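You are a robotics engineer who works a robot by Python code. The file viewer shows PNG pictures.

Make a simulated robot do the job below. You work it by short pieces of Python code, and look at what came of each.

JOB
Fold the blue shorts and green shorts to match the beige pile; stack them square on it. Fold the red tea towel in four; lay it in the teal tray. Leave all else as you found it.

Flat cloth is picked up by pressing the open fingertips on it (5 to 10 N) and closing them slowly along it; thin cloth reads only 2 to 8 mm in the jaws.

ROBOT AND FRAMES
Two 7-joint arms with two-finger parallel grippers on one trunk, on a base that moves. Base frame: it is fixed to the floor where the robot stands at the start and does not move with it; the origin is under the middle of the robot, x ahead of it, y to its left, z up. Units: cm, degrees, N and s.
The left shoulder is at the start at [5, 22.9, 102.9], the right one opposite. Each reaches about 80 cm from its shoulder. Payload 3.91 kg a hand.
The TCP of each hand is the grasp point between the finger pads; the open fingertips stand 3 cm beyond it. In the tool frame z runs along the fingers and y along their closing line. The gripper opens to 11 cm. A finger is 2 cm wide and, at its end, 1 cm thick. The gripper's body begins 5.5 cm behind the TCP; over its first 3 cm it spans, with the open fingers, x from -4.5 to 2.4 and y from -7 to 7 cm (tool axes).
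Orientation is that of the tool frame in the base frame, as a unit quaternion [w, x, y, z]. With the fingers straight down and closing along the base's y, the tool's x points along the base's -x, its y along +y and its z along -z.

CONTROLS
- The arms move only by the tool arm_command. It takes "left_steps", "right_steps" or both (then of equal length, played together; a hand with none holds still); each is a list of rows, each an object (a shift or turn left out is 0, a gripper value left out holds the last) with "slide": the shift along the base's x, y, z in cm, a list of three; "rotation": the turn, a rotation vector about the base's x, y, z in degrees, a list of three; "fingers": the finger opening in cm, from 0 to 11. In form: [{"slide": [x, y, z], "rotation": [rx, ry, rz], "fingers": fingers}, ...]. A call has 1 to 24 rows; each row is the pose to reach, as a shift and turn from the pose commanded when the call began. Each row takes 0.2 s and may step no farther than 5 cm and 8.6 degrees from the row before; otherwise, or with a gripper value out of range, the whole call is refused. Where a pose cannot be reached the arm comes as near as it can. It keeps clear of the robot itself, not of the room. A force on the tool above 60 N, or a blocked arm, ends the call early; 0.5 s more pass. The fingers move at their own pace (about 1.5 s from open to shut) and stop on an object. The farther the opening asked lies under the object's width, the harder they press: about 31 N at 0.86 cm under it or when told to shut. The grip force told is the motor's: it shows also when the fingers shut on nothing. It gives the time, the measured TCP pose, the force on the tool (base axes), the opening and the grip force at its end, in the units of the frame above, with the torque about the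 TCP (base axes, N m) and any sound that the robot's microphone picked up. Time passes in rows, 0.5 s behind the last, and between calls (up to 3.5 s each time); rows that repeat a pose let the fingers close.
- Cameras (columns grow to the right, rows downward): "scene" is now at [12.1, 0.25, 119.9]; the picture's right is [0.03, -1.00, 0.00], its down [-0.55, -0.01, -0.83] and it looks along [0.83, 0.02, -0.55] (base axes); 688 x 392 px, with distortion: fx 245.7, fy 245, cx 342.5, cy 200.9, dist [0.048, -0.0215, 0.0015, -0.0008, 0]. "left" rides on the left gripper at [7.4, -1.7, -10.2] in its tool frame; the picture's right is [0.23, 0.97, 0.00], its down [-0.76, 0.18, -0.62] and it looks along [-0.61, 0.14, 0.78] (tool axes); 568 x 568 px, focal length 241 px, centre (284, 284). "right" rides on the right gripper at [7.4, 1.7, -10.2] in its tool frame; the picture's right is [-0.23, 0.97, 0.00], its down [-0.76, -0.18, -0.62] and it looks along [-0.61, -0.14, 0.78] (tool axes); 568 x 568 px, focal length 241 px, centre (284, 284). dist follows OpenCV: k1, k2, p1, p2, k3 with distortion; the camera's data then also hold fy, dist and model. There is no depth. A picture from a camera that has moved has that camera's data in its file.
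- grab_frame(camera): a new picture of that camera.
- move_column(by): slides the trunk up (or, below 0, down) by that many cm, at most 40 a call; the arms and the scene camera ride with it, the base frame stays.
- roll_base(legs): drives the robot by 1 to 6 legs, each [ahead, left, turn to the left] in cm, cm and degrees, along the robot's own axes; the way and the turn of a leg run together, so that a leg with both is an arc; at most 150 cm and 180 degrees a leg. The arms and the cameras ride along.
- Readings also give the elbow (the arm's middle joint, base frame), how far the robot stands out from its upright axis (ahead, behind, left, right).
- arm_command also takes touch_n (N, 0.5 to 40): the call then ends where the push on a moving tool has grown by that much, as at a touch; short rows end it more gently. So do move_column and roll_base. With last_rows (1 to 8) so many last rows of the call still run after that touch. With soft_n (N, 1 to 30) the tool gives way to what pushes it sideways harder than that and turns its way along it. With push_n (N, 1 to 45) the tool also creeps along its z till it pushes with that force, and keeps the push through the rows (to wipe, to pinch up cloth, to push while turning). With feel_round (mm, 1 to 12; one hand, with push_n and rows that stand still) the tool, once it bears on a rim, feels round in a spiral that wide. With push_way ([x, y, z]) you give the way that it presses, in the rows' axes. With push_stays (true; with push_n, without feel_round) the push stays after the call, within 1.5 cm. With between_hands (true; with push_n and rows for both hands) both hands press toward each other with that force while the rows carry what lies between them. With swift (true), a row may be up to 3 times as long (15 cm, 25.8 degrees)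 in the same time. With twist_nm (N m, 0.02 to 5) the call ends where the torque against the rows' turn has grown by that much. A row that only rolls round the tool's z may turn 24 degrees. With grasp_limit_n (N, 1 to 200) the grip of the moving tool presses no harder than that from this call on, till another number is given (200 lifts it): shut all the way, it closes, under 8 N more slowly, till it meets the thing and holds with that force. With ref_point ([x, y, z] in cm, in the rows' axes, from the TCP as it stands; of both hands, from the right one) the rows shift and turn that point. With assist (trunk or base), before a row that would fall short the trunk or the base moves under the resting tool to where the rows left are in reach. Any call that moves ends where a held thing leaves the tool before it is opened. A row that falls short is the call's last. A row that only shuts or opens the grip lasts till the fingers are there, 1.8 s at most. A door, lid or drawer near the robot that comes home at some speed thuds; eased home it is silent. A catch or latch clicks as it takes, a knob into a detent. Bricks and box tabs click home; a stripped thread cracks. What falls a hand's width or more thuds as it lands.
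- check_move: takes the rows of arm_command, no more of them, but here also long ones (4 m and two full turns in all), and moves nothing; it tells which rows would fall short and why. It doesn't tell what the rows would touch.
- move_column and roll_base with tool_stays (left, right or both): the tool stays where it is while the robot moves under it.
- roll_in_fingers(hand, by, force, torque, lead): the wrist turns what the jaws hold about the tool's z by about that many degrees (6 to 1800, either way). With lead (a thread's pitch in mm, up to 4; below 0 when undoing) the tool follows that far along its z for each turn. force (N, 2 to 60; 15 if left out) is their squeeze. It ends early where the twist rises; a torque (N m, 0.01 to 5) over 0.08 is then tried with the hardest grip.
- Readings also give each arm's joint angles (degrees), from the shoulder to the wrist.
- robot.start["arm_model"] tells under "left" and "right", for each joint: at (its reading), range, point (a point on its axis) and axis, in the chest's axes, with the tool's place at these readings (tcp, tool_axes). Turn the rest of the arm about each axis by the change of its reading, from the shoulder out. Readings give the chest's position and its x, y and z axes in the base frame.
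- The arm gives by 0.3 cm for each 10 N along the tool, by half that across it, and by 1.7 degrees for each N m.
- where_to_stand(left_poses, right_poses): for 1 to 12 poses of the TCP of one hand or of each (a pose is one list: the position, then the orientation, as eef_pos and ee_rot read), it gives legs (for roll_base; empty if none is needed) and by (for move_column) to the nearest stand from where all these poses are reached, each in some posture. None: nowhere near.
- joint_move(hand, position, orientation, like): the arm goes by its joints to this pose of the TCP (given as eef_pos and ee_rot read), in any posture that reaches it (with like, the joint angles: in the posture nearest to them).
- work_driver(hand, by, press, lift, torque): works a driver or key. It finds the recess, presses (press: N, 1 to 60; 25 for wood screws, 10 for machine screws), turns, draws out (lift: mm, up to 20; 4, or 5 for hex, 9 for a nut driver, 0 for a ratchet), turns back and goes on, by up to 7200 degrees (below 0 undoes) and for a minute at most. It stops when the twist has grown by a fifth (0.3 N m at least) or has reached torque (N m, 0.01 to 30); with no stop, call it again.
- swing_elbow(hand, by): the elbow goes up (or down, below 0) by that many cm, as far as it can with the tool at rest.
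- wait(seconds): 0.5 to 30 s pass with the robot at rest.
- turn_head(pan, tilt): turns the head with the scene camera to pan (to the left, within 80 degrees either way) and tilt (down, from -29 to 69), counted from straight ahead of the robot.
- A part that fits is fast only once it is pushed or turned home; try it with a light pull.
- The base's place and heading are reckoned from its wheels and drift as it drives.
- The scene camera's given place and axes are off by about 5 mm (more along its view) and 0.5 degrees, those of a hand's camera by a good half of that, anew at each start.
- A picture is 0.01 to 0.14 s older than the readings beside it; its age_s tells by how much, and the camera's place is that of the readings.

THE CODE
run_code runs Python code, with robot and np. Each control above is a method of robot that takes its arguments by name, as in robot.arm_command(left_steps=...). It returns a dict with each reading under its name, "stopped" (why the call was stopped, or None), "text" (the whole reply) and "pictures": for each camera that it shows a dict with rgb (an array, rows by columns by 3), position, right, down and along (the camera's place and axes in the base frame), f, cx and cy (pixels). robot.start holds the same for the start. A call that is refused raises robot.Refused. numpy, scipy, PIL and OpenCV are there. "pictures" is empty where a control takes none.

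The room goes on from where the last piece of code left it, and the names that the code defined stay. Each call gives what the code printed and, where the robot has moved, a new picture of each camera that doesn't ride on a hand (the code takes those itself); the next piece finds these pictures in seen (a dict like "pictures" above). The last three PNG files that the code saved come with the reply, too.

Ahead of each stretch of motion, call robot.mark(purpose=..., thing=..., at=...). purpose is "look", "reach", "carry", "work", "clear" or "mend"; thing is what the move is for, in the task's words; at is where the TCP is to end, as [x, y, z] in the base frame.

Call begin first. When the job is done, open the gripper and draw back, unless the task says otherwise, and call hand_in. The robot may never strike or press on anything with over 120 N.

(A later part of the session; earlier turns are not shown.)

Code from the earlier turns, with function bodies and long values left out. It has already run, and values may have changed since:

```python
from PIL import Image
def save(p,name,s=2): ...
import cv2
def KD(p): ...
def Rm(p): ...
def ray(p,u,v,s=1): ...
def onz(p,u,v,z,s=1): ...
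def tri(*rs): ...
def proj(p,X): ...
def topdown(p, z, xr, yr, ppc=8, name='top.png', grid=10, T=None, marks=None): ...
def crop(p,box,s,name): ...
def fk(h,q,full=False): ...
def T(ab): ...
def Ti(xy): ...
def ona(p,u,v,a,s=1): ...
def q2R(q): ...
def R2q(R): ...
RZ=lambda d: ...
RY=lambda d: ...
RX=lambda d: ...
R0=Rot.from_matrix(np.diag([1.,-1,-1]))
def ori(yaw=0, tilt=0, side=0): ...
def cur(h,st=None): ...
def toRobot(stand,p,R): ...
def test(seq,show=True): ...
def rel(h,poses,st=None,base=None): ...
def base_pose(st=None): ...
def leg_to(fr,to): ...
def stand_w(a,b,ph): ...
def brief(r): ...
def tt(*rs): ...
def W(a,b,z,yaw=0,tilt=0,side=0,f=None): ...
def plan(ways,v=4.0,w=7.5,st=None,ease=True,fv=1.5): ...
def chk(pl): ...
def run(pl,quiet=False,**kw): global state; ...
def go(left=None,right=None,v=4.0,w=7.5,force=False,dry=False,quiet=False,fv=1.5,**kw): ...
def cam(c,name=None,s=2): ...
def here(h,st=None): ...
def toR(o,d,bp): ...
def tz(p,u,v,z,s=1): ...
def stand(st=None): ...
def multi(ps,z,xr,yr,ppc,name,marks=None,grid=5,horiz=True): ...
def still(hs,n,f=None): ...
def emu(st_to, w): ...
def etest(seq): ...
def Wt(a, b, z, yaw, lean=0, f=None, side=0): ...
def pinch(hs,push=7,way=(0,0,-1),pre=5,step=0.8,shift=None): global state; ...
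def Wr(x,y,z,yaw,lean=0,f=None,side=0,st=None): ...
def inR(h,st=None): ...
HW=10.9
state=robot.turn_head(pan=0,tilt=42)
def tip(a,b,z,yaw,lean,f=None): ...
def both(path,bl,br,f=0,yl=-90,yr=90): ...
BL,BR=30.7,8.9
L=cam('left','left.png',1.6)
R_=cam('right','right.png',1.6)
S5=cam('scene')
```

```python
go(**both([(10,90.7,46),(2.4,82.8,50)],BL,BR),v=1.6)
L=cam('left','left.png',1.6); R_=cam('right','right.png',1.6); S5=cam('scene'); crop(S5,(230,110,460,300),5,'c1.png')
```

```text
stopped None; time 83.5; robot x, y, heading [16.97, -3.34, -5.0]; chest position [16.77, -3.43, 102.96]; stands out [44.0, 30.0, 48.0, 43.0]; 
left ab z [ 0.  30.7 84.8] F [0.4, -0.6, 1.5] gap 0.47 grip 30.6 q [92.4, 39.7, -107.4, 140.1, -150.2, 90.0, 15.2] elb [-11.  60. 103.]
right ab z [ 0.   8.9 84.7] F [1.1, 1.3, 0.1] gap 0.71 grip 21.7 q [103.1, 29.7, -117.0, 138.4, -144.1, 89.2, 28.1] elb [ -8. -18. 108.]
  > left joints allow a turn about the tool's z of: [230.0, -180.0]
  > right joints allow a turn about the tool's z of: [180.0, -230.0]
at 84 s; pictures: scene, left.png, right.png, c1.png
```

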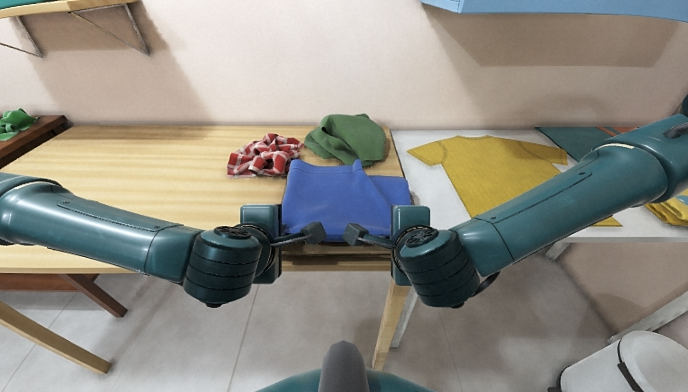

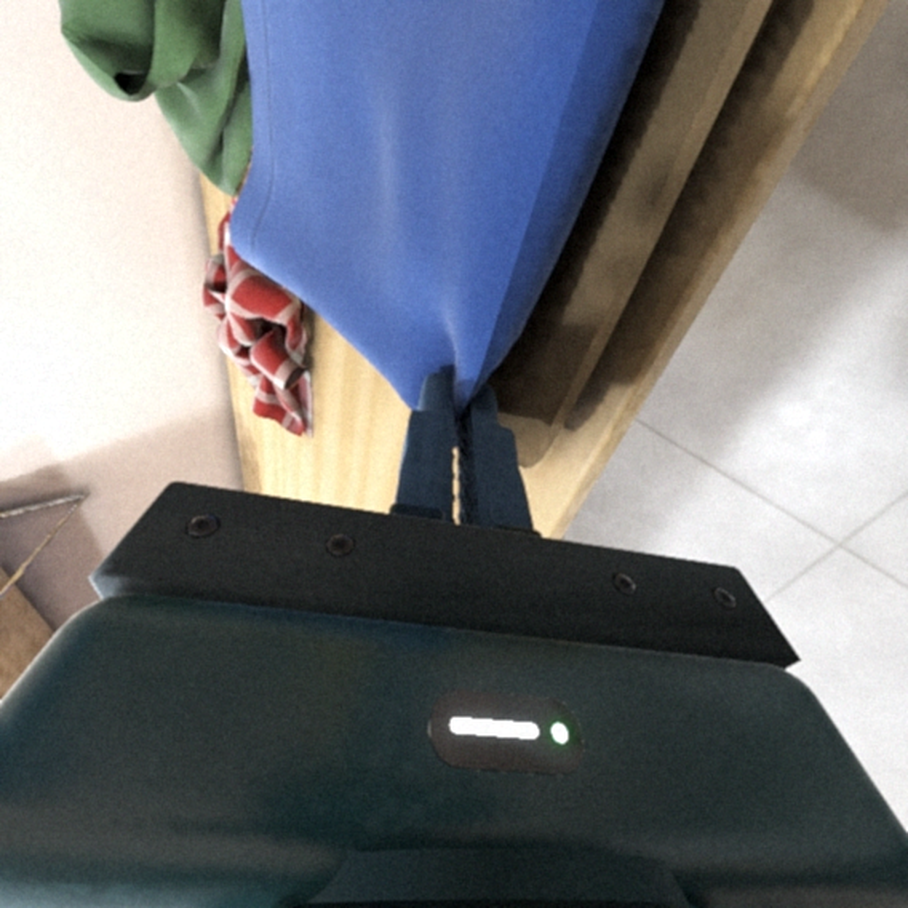

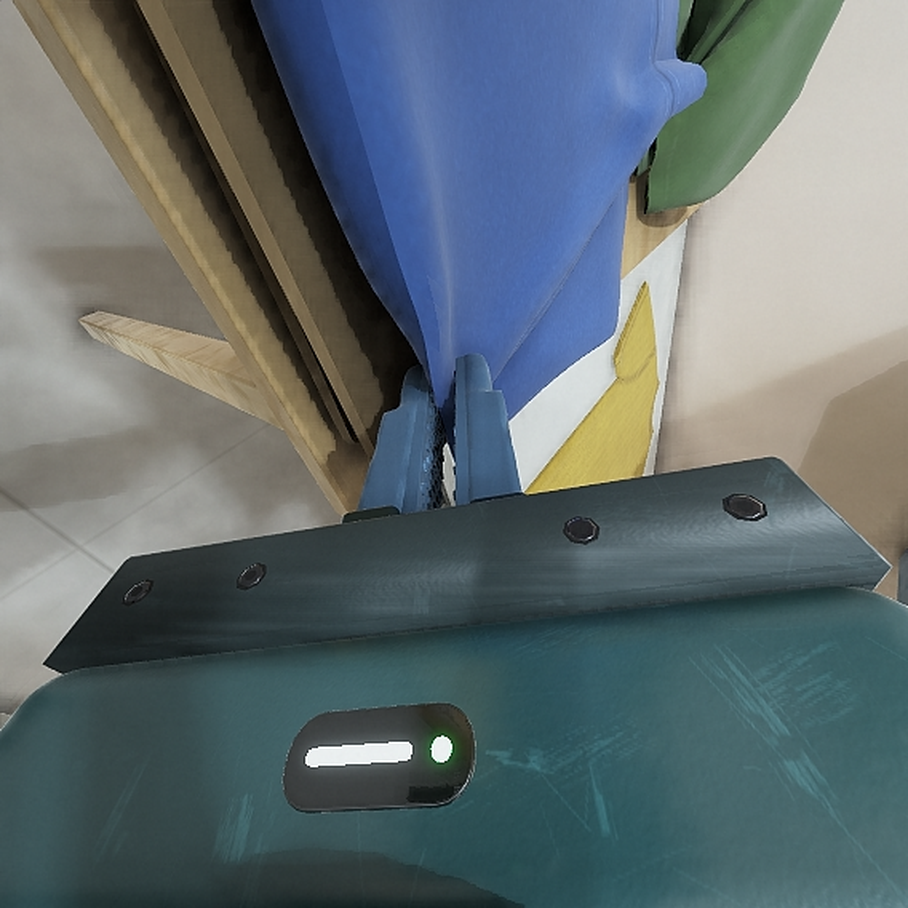

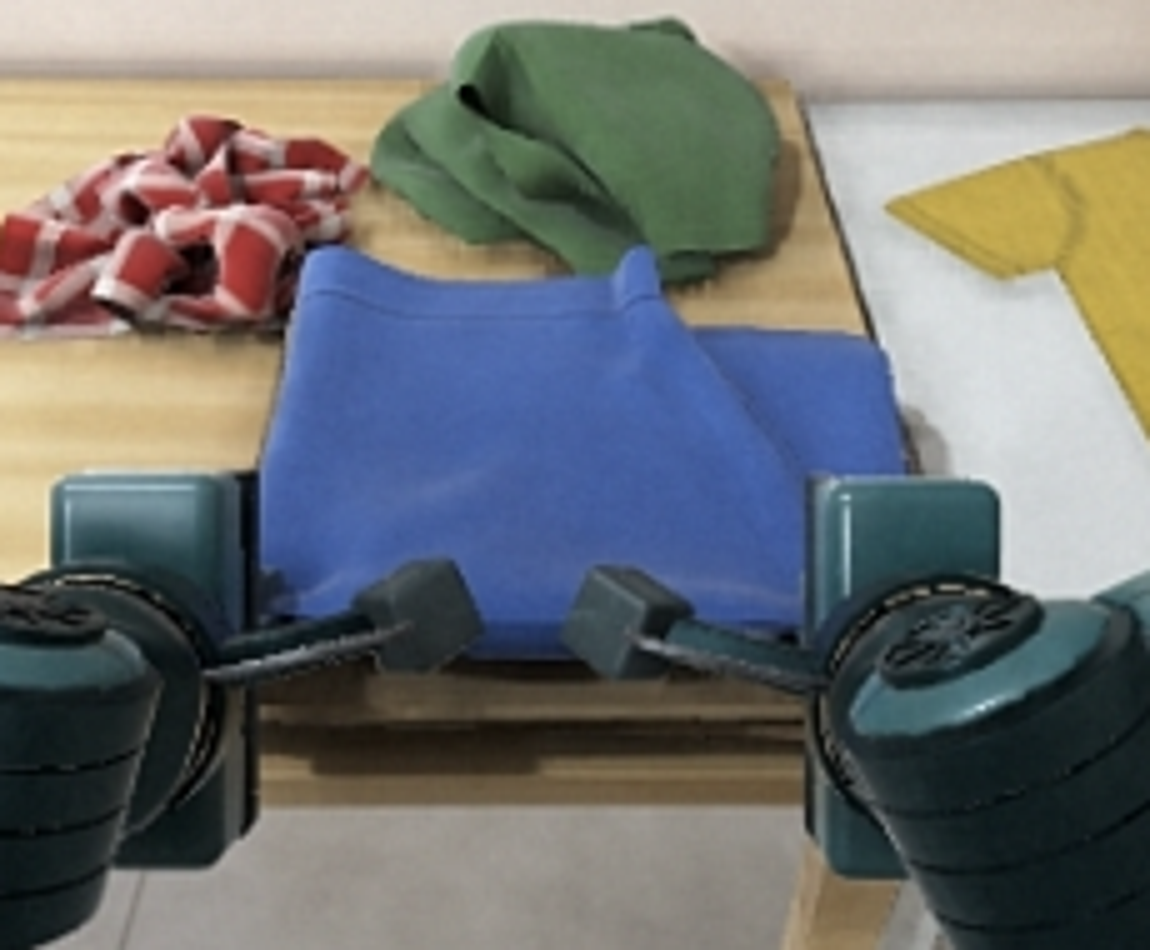

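```python
robot.mark(purpose='clear',thing='blue shorts',at=[*T([-8,31]),88])
p=lambda b,y:[tip(1.9,b,82.4,y,50,0),tip(1.8,b,82.7,y,50,3),tip(-3,b,83.2,y,50,3.5),tip(-5.5,b,87,y,45,4)]
go(left=p(BL,-90),right=p(BR,90),v=1.5,fv=1.0)
S5=cam('scene'); crop(S5,(230,100,460,290),5,'c1.png'); L=cam('left'); R_=cam('right')
multi([S5,L,R_],81.5,(-8,42),(-6,40),11,'top.png')
```

```text
CHECK 11 left hand would fall short: row 6, 7, 8, 9, 10, 11 (row 6: joint 4 at its end (1 is at the shoulder); short by 1.0 cm and 0.0 degrees; the last pose is in reach with the trunk moved by -15.0 cm; with assist the robot looks for a place from which the rows are in reach)
right hand would fall short: row 7, 8, 9, 10, 11 (row 7: joint 4 at its end (1 is at the shoulder); short by 1.6 cm and 0.0 degrees; the last pose is in reach with the trunk moved by -15.0 cm; with assist the robot looks for a place from which the rows are in reach)
Traceback (most recent call last):
  File "code34", line 4, in <module>
    go(left=p(BL,-90),right=p(BR,90),v=1.5,fv=1.0)
    ~~^^^^^^^^^^^^^^^^^^^^^^^^^^^^^^^^^^^^^^^^^^^^
  File "code11", line 57, in go
    if not force: raise RuntimeError('not in reach')
                  ^^^^^^^^^^^^^^^^^^^^^^^^^^^^^^^^^^
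RuntimeError: not in reach
at 84 s; pictures: scene
```

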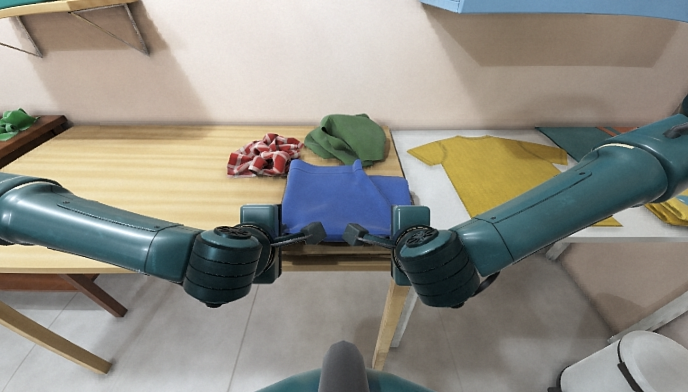

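```python
p=lambda b,y,s:[tip(1.9,b,82.4,y,48,0),tip(1.8,b,82.8,y,47,3),tip(-3,b+s*1.5,83.6,y,31,3.8),tip(-4,b+s*4,89,y,25,4.5)]
go(left=p(BL,-90,1),right=p(BR,90,-1),v=1.8,fv=1.0,w=5)
S5=cam('scene'); crop(S5,(230,100,460,290),5,'c1.png'); L=cam('left'); R_=cam('right')
multi([S5,L,R_],81.5,(-8,42),(-6,40),11,'top.png')
```

```text
stopped None; time 86.5; robot x, y, heading [16.97, -3.34, -5.0]; chest position [16.77, -3.43, 102.97]; stands out [40.0, 30.0, 52.0, 50.0]; 
left ab z [-5.2 34.7 91.8] F [-0.1, 0.3, 0.5] gap 4.37 grip 0.0 q [104.0, 51.8, -89.1, 140.8, -100.6, 90.0, -2.1] elb [-16.  65. 108.]
right ab z [-5.2  4.8 91.8] F [0.4, 0.5, -0.2] gap 4.5 grip 0.1 q [115.7, 45.7, -100.5, 140.2, -97.4, 83.4, 5.9] elb [-14. -25. 113.]
  > left joints allow a turn about the tool's z of: [170.0, -170.0]
  > right joints allow a turn about the tool's z of: [170.0, -180.0]
at 86 s; pictures: scene, c1.png, top.png
```

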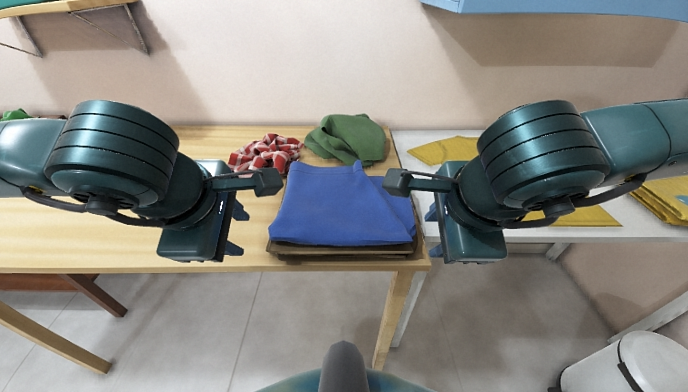

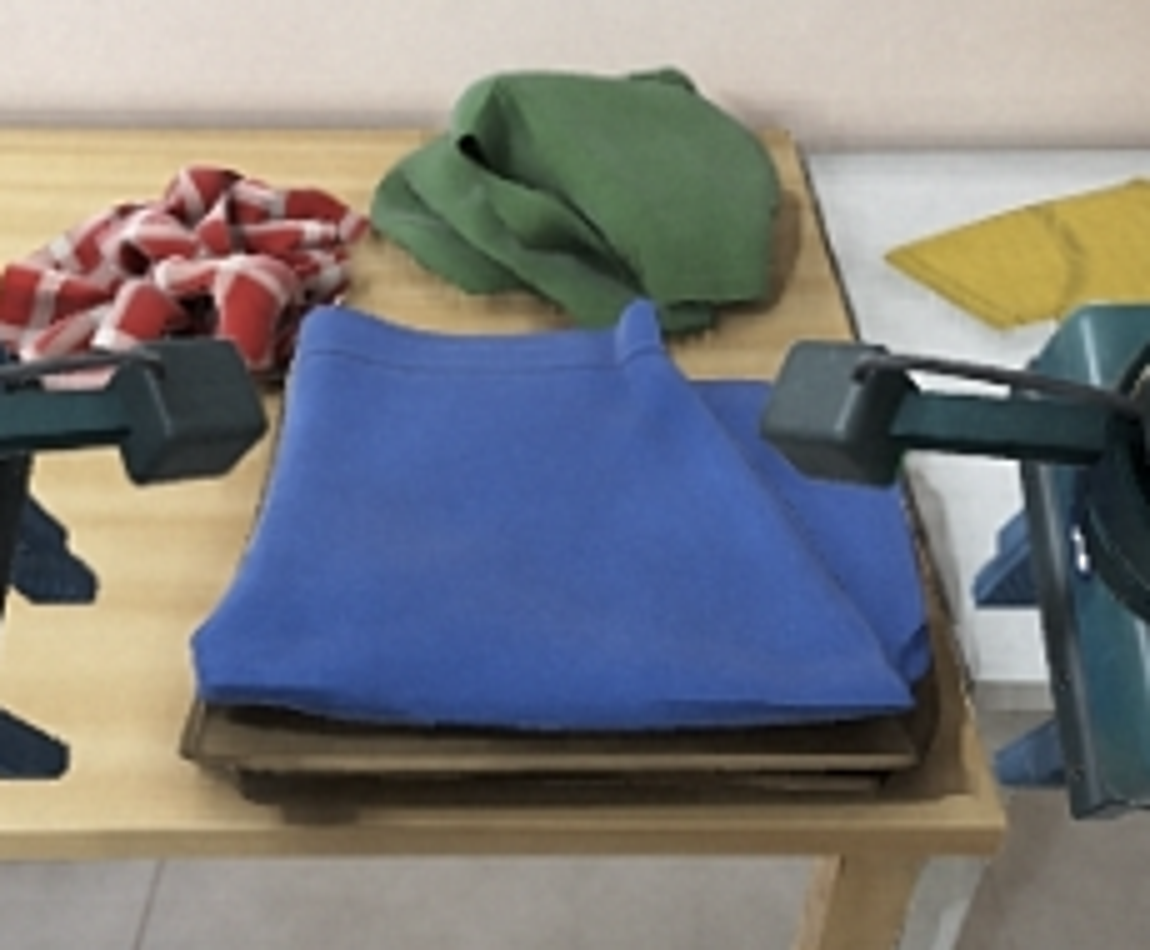

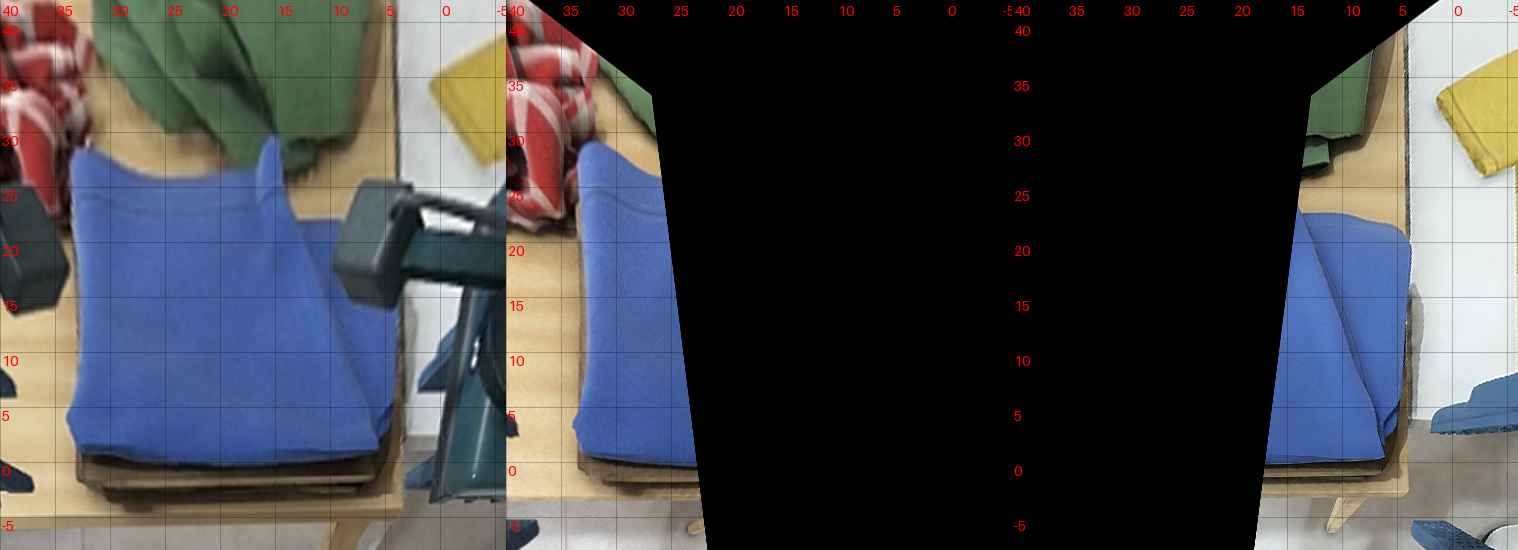

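```python
save(L,'left.png',1.6); save(R_,'right.png',1.6)
crop(S5,(295,105,400,175),12,'c1.png')
```

```text
at 86 s; pictures: left.png, right.png, c1.png
```

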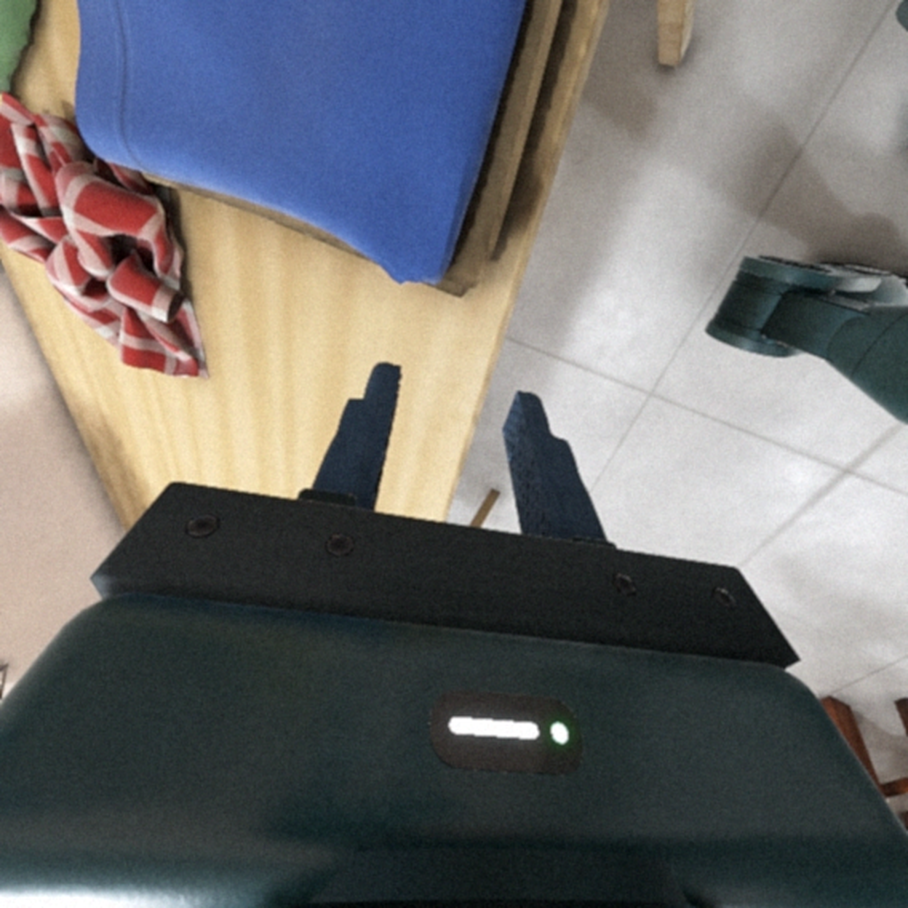

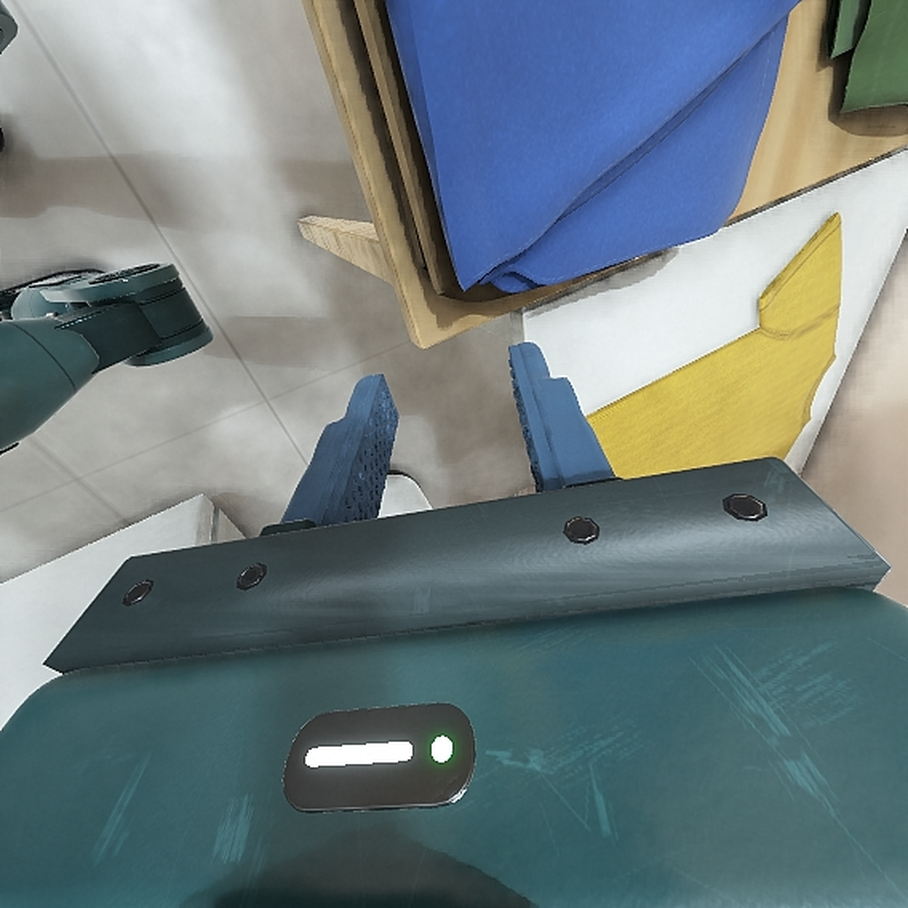

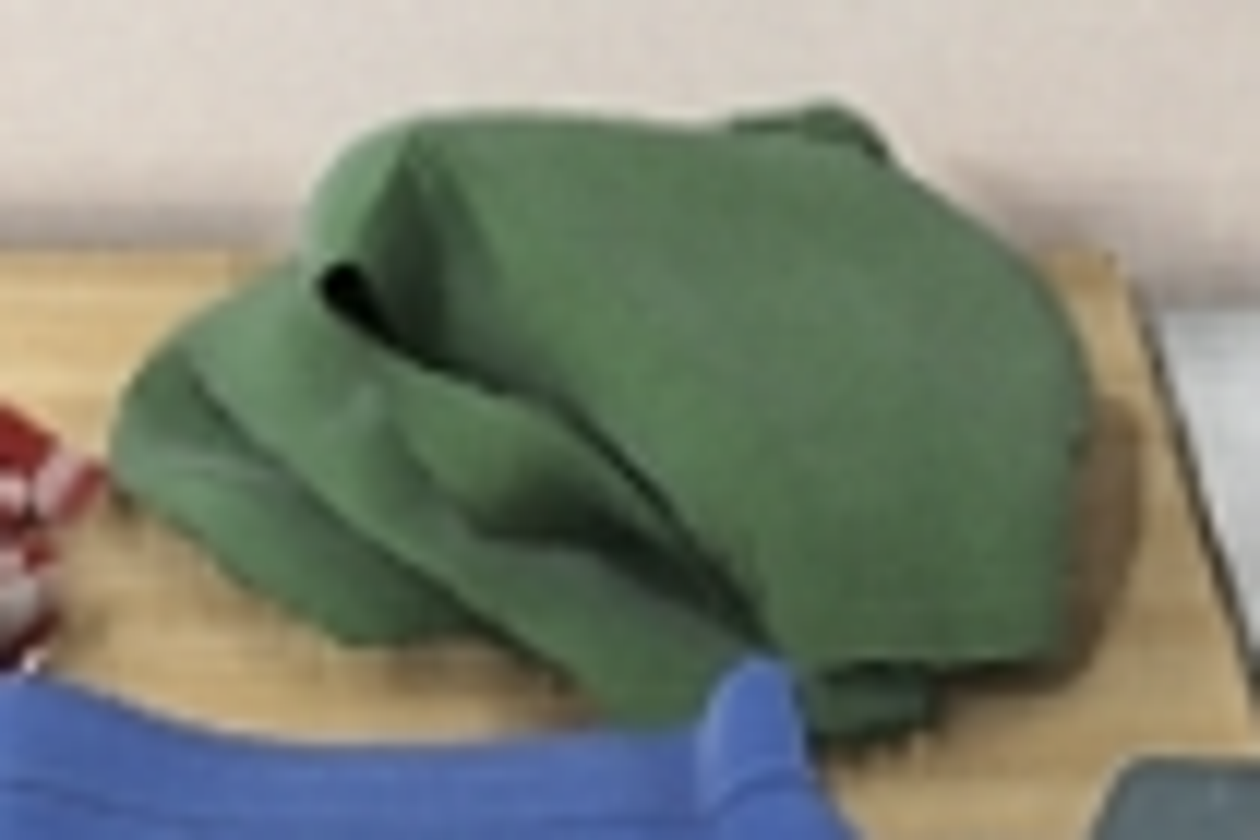

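```python
robot.mark(purpose='reach',thing='green shorts',at=[*T([36,19]),96])
state=robot.roll_base(legs=[leg_to(base_pose(),stand_w(-24,39,0))]); print(stand())
go(left=[Wt(14,62,95,-45,20,f=6),Wt(16,68,96,0,20,f=6)],right=[Wt(22,22,96,45,25,f=6),Wt(35,19,97,0,25,f=6)])
S5=cam('scene','scene.png',2); L=cam('left'); R_=cam('right','right.png',2.4)
```

```text
[-24.15722972  38.88791396  -0.3       ]
stopped None; time 92.2; robot x, y, heading [35.26, 15.53, -6.3]; chest position [35.31, 15.55, 102.97]; stands out [64.0, 30.0, 58.0, 47.0]; 
left ab z [16.  68.1 96. ] F [-0.2, 0.2, 0.4] gap 6.08 grip 0.0 q [105.2, 73.1, -83.7, 126.1, -90.0, 92.2, 53.1] elb [ -8.  91. 106.]
right ab z [35. 19. 97.] F [0.4, 0.4, 0.0] gap 6.01 grip 0.1 q [109.0, 37.8, -97.9, 85.0, -93.4, 78.0, 47.8] elb [  5.  -1. 111.]
  > left joints allow a turn about the tool's z of: [220.0, -110.0]
  > right joints allow a turn about the tool's z of: [120.0, -220.0]
at 92 s; pictures: scene, scene.png, right.png
```

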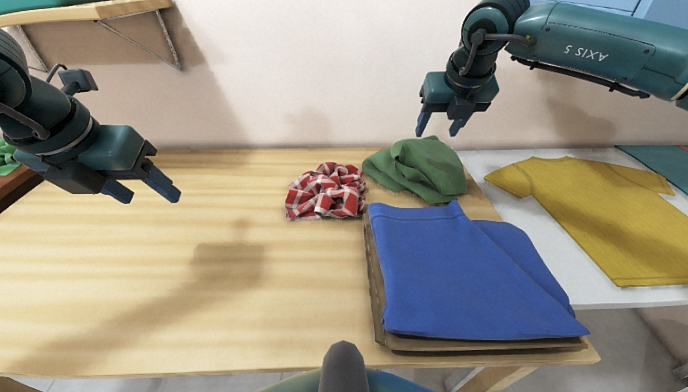

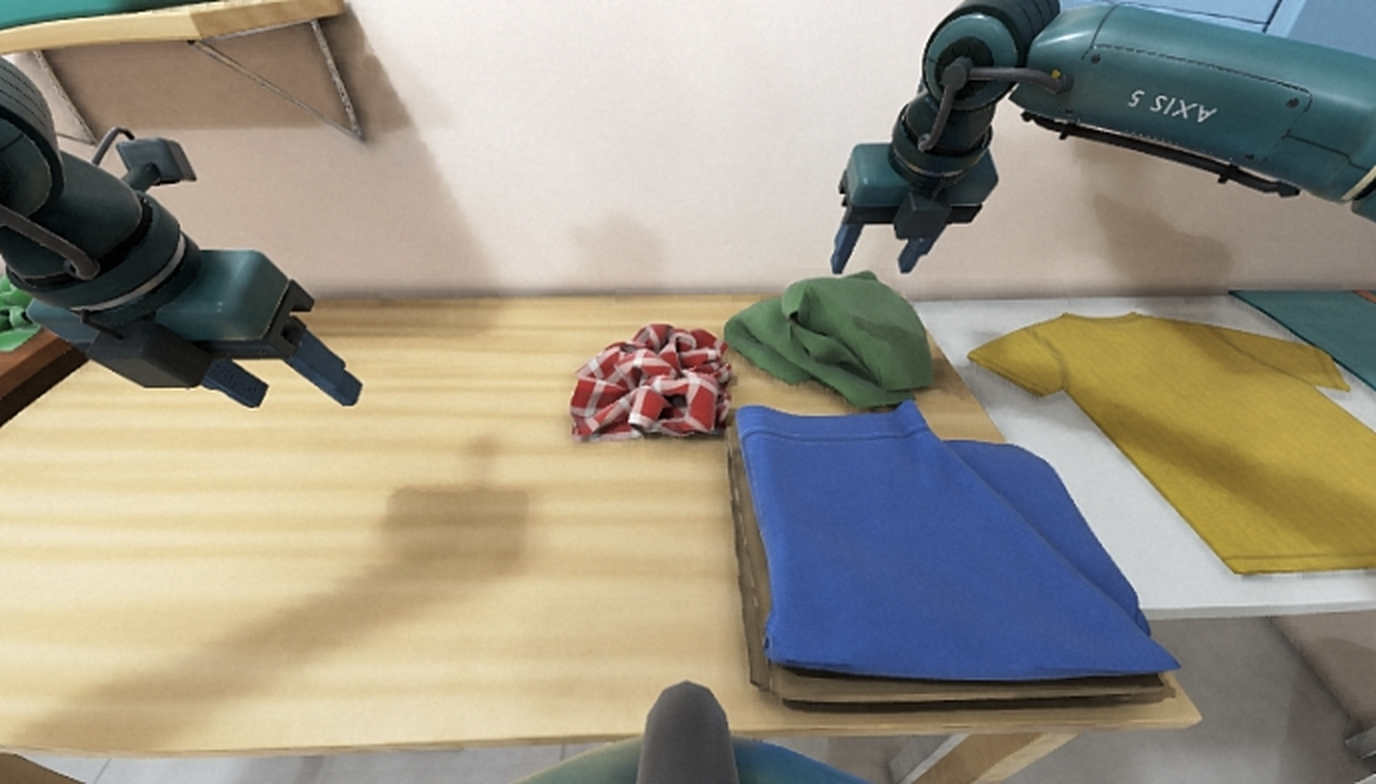

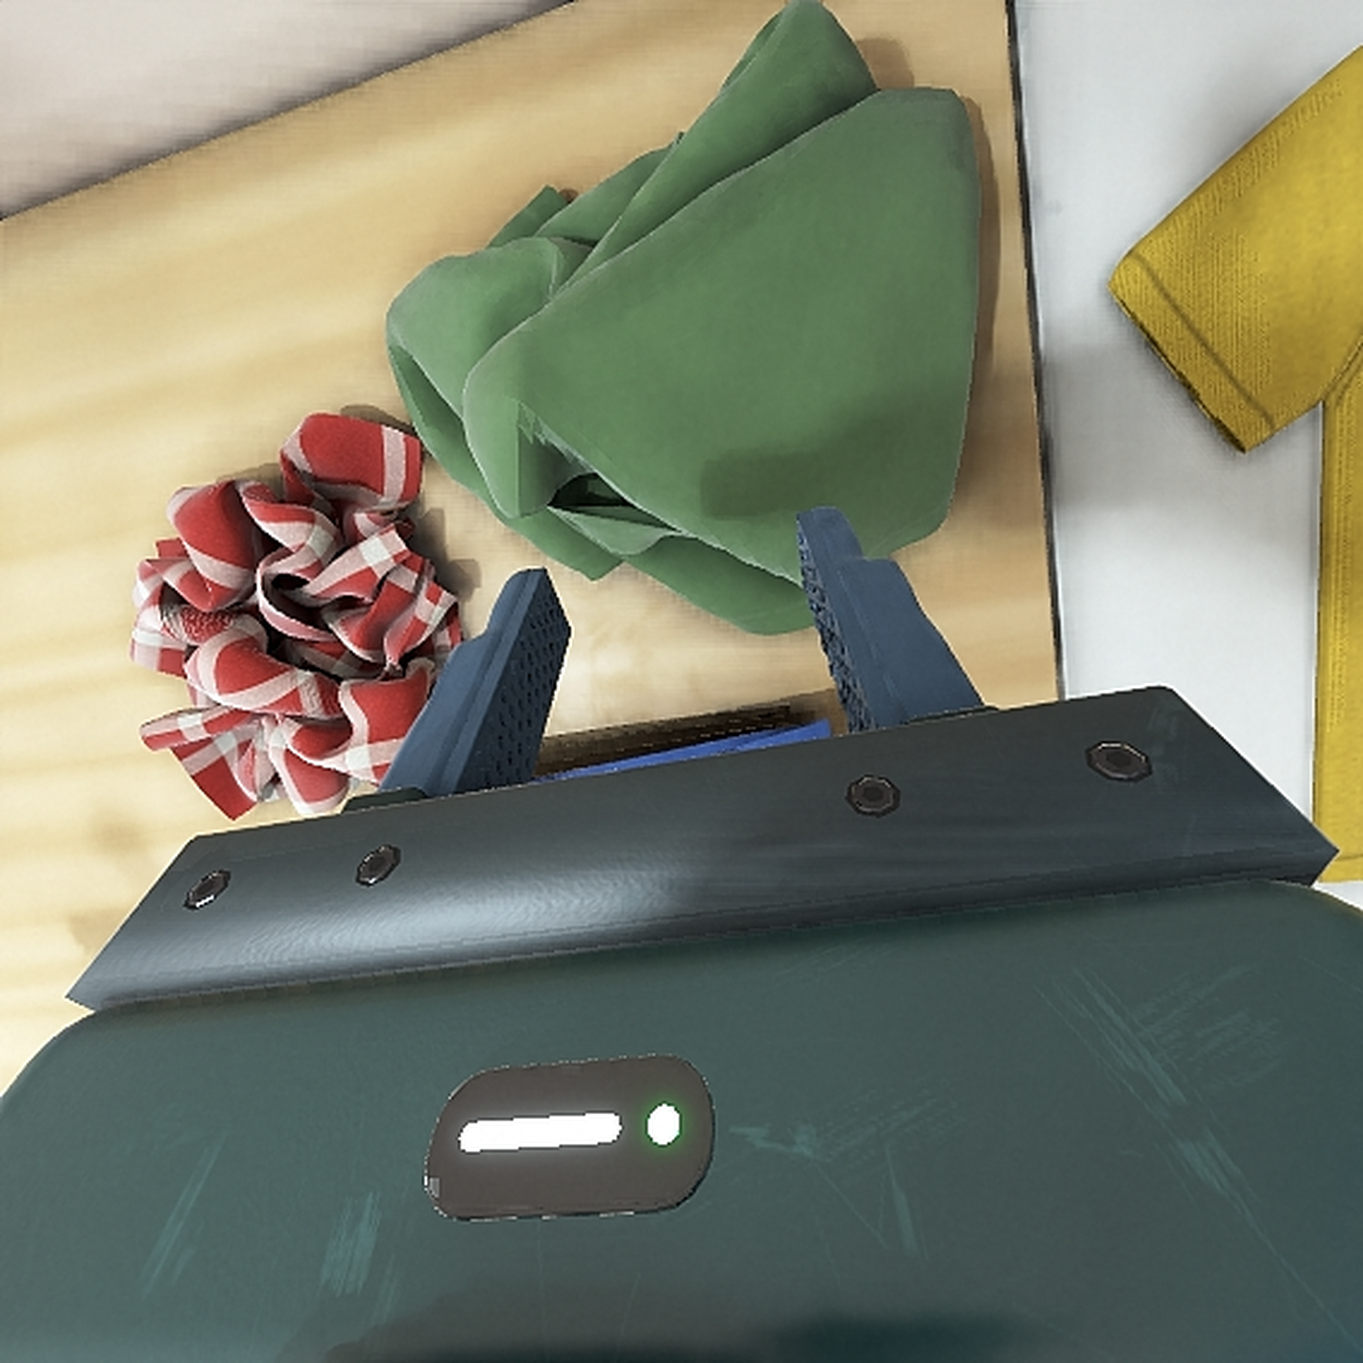

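```python
def enh(p,box,s,name,clip=4,ret=False):
    a=np.ascontiguousarray(p['rgb'][box[1]:box[3],box[0]:box[2]]); a=cv2.resize(a,None,fx=s,fy=s,interpolation=cv2.INTER_CUBIC)
    lab=cv2.cvtColor(a,cv2.COLOR_RGB2LAB); lab[...,0]=cv2.createCLAHE(clip,(5,5)).apply(lab[...,0]); im=Image.fromarray(cv2.cvtColor(lab,cv2.COLOR_LAB2RGB))
    if name: im.save(name)
    return im
enh(R_,(150,0,420,275),5,'c1.png'); enh(S5,(355,125,475,212),11,'c2.png')
```

```text
at 92 s; pictures: c1.png, c2.png
```

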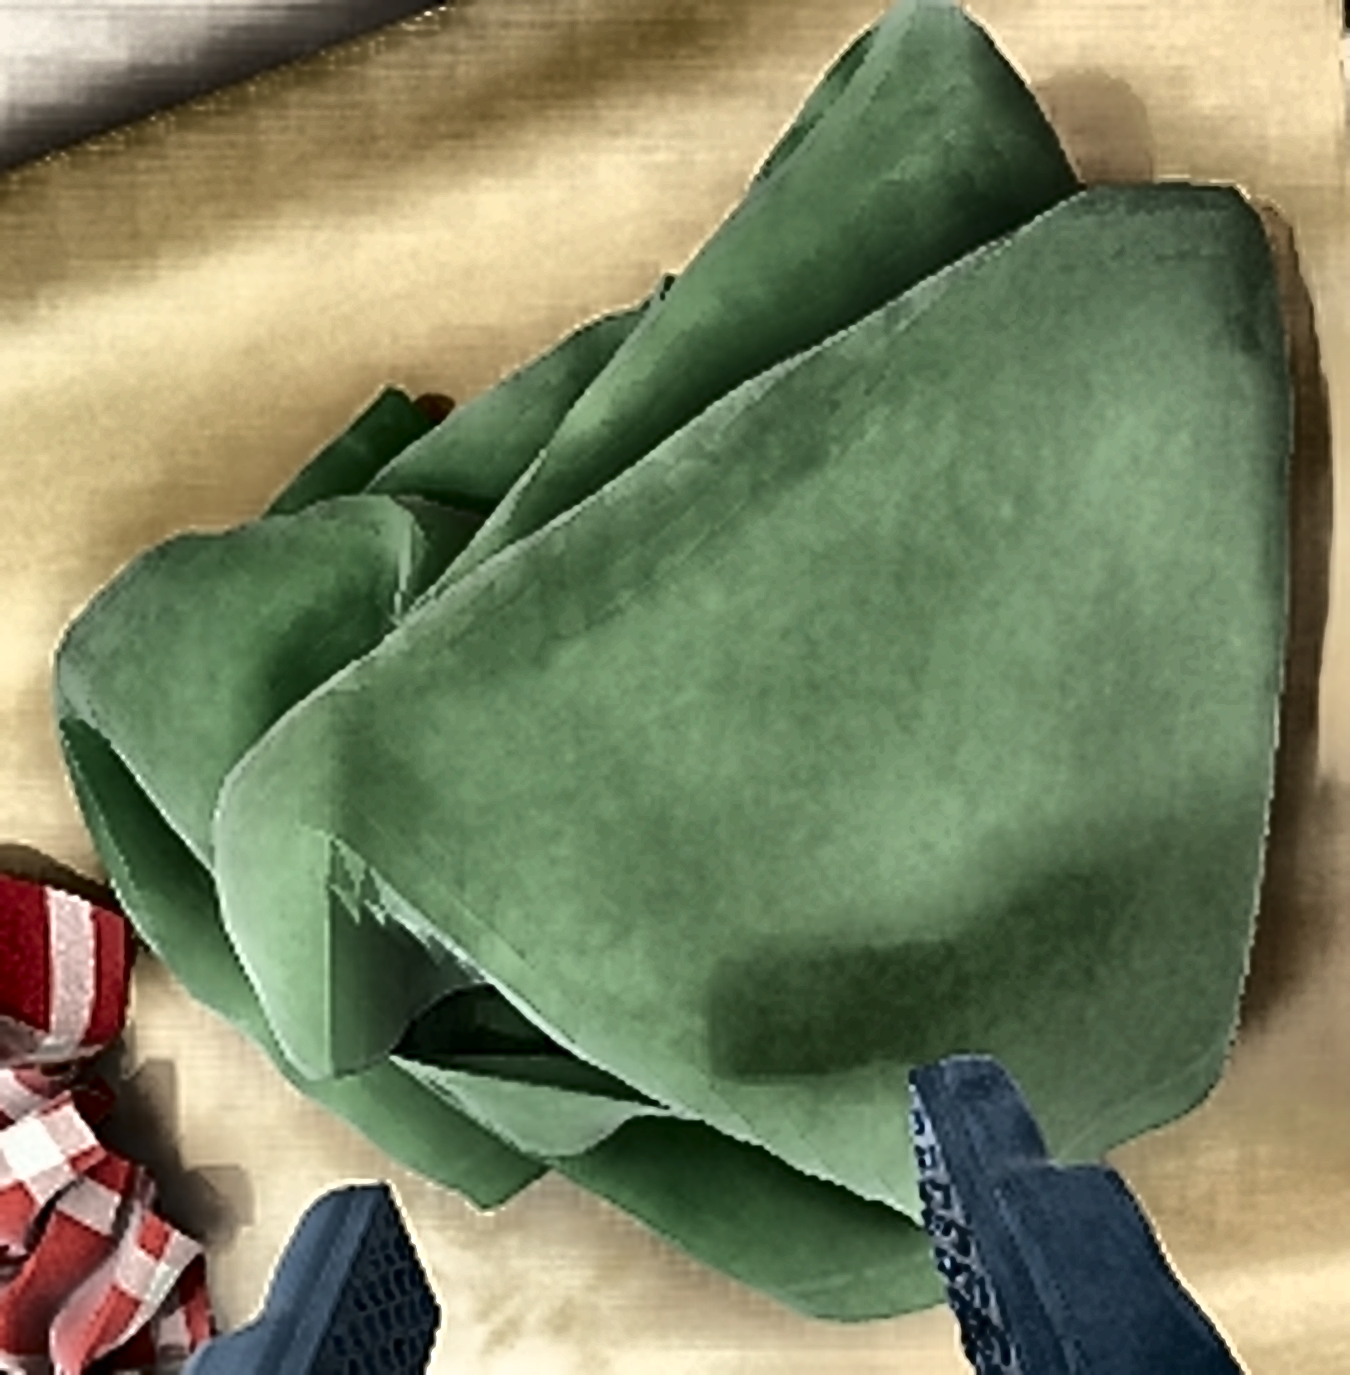

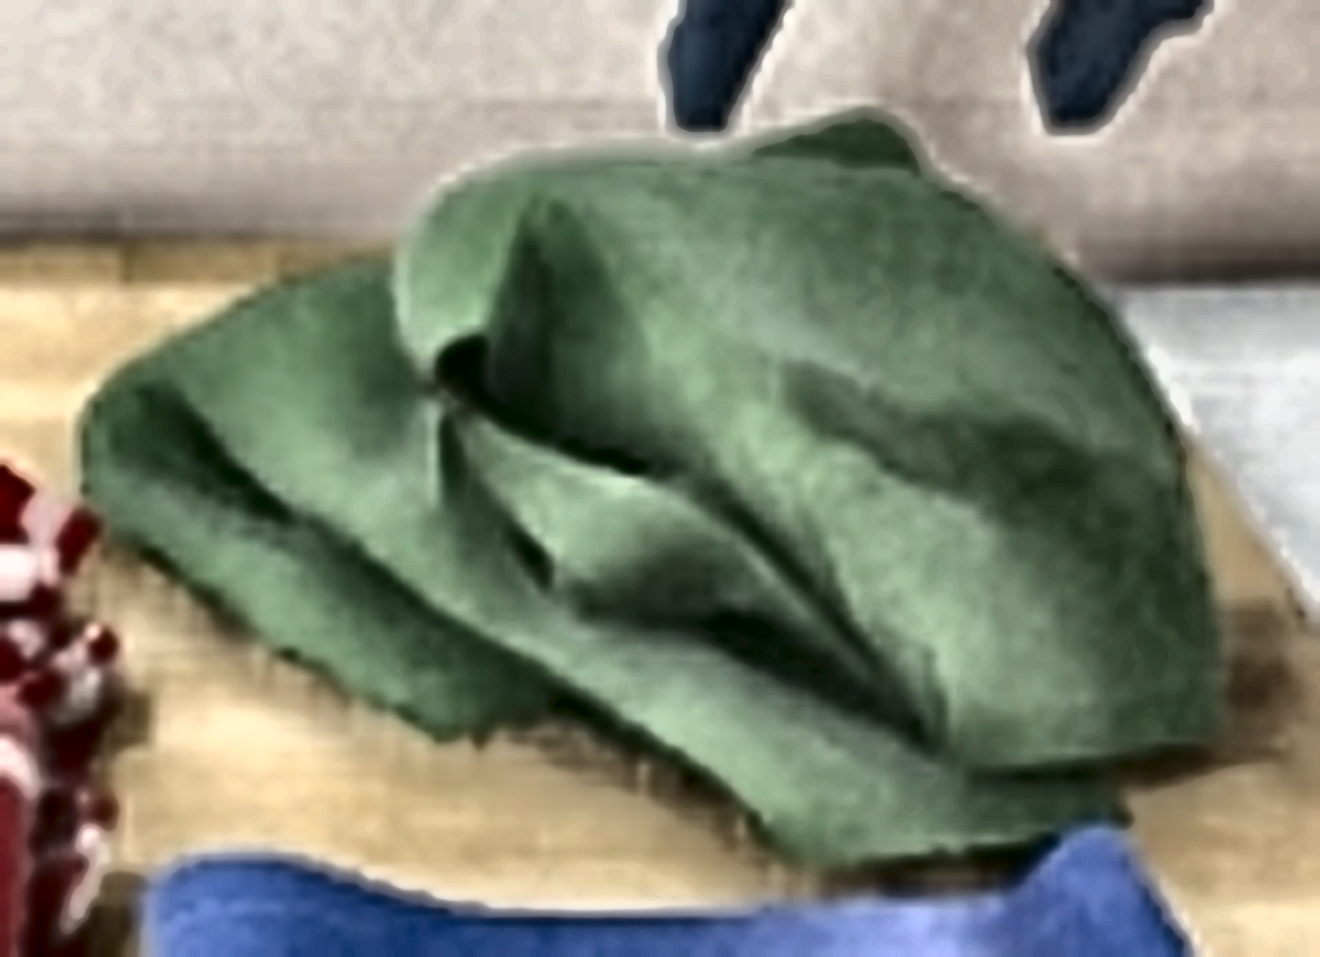

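```python
c1=lambda u,v:ray(R_,150+u/5,v/5); c2=lambda u,v:ray(S5,355+u/11,125+v/11)
print('hem corner',tt(c1(1222,1075),c2(1220,740)))
print('2nd hem',tt(c1(810,1315),c2(790,858)),'3rd',tt(c1(487,1210),c2(440,738)))
print('hole',tt(c1(395,1052),c2(432,385)),'apex',tt(c1(330,835),c2(545,200)),'far tip',tt(c1(920,5),c2(865,112)))
multi([S5,R_],80,(22,64),(-2,56),13,'top.png')
```

```text
hem corner (array([36.1,  7.1, 77.8]), [0.11, 0.11])
2nd hem (array([32.2, 17.9, 77.6]), [0.14, 0.14]) 3rd (array([36.5, 25.4, 77.7]), [0.26, 0.26])
hole (array([40.4, 25.4, 84.6]), [0.43, 0.43]) apex (array([43.2, 23.6, 88.2]), [0.41, 0.41]) far tip (array([54.1, 12.1, 84.5]), [0.02, 0.02])
at 92 s; pictures: top.png
```

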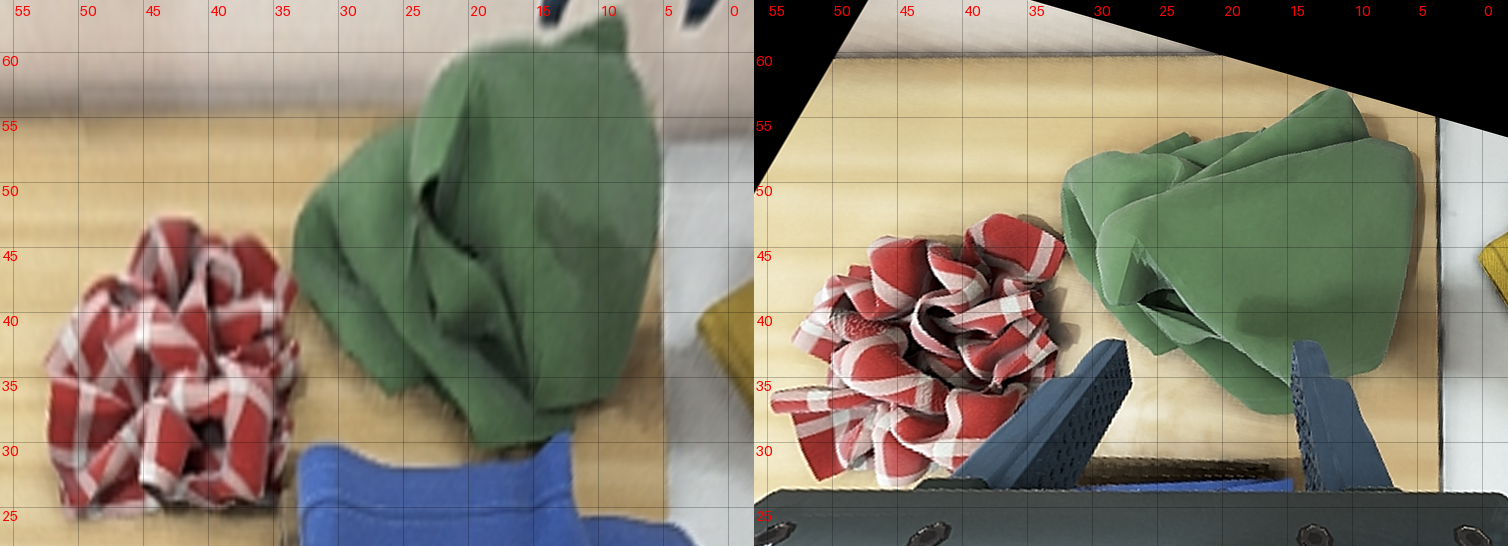

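```python
robot.mark(purpose='reach',thing='green shorts',at=[*T([37.8,9]),81])
go(right=[Wt(36.5,10,89,0,18,f=6),Wt(37.8,9,82,0,15,f=6)],v=3,quiet=True)
state=robot.arm_command(**still(['right'],7),push_n=7,push_way=[0,0,-1]); brief(state)
pinch(['right'],push=7,pre=0,step=1.1)
R_=cam('right','right.png',1.6)
```

```text
stopped None; time 95.7; robot x, y, heading [35.26, 15.53, -6.3]; chest position [35.26, 15.6, 103.01]; stands out [69.0, 30.0, 58.0, 48.0]; 
left ab z [16.  68.1 96. ] F [-0.2, 0.2, 0.3] gap 6.08 grip 0.1 q [105.2, 73.1, -83.8, 126.1, -90.1, 92.2, 53.0] elb [ -8.  91. 106.]
right ab z [37.8  9.1 81.6] F [-0.5, 0.2, 5.7] gap 6.01 grip 0.2 q [93.5, 40.7, -102.4, 69.0, -91.2, 68.2, 29.2] elb [  6.  -3. 104.]
  > right joints allow a turn about the tool's z of: [140.0, -200.0]
stopped None; time 99.5; robot x, y, heading [35.26, 15.53, -6.3]; chest position [35.26, 15.62, 103.01]; stands out [69.0, 30.0, 58.0, 48.0]; 
left ab z [16.  68.1 96. ] F [-0.2, 0.2, 0.3] gap 6.08 grip 0.1 q [105.2, 73.1, -83.7, 126.1, -90.1, 92.2, 53.0] elb [ -8.  91. 106.]
right ab z [37.8  9.2 81.4] F [0.6, 1.6, 6.7] gap 0.56 grip 22.1 q [93.2, 40.8, -102.3, 69.1, -91.6, 67.8, 29.5] elb [  6.  -3. 104.]
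  > right joints allow a turn about the tool's z of: [140.0, -200.0]
at 100 s; pictures: scene, right.png
```

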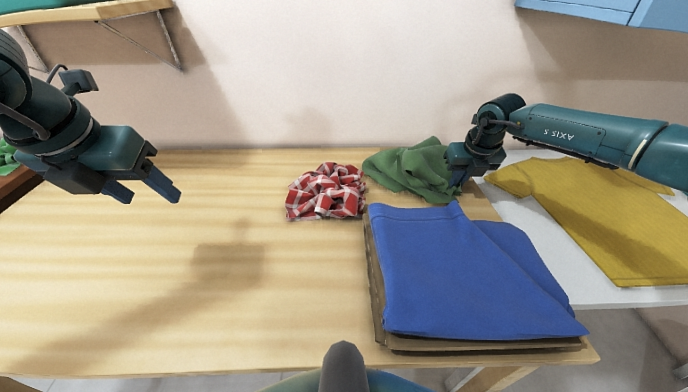

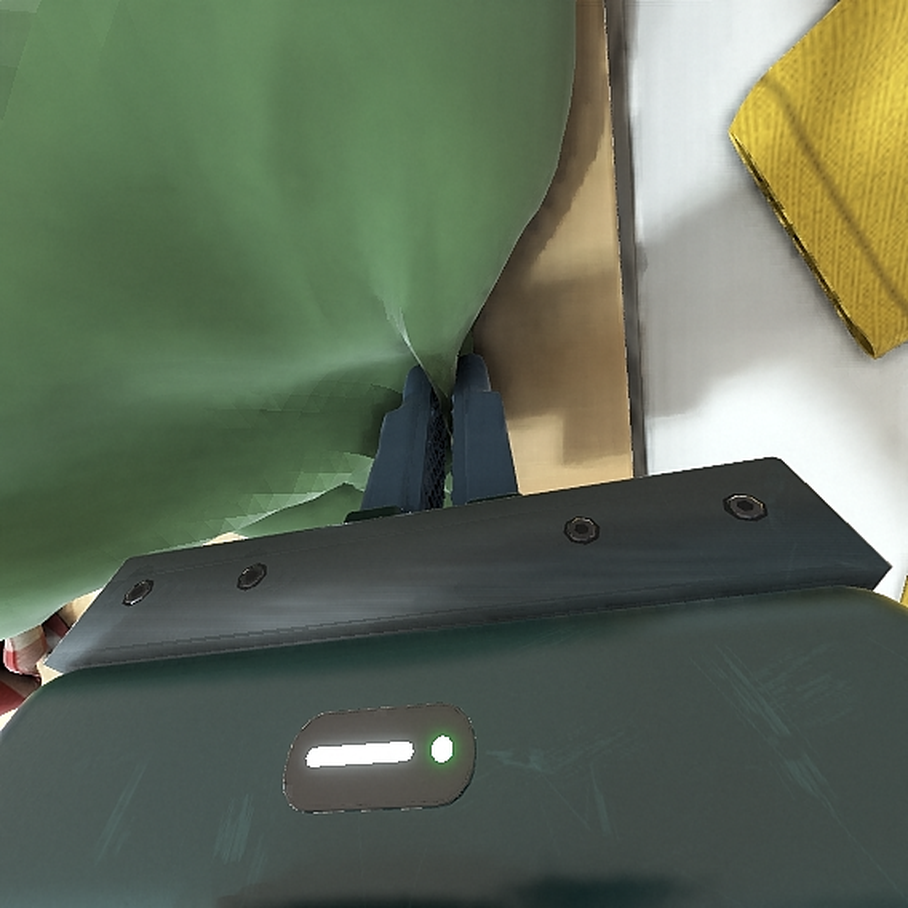

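```python
robot.mark(purpose='carry',thing='green shorts',at=[*T([42,18]),150])
go(right=[Wt(39,13,92,0,22,f=0),Wt(42,18,110,0,40,f=0),Wt(43,19,128,0,62,f=0)],v=3.5)
S5=cam('scene'); enh(S5,(280,0,560,240),5,'c1.png',2); L=cam('left','left.png',1.6)
```

```text
stopped None; time 103.0; robot x, y, heading [35.26, 15.53, -6.3]; chest position [35.32, 15.57, 103.06]; stands out [70.0, 30.0, 58.0, 39.0]; 
left ab z [16.  68.1 96. ] F [-0.3, 0.3, 0.3] gap 6.08 grip 0.0 q [105.2, 73.1, -83.8, 126.2, -90.1, 92.1, 53.0] elb [ -8.  91. 106.]
right ab z [ 43.   18.9 127.6] F [0.5, 0.7, -2.5] gap 0.56 grip 21.2 q [126.2, 22.5, -89.4, 52.2, -103.7, 68.8, 31.9] elb [  4.   6. 120.]
  > right joints allow a turn about the tool's z of: [140.0, -200.0]
at 104 s; pictures: scene, c1.png, left.png
```

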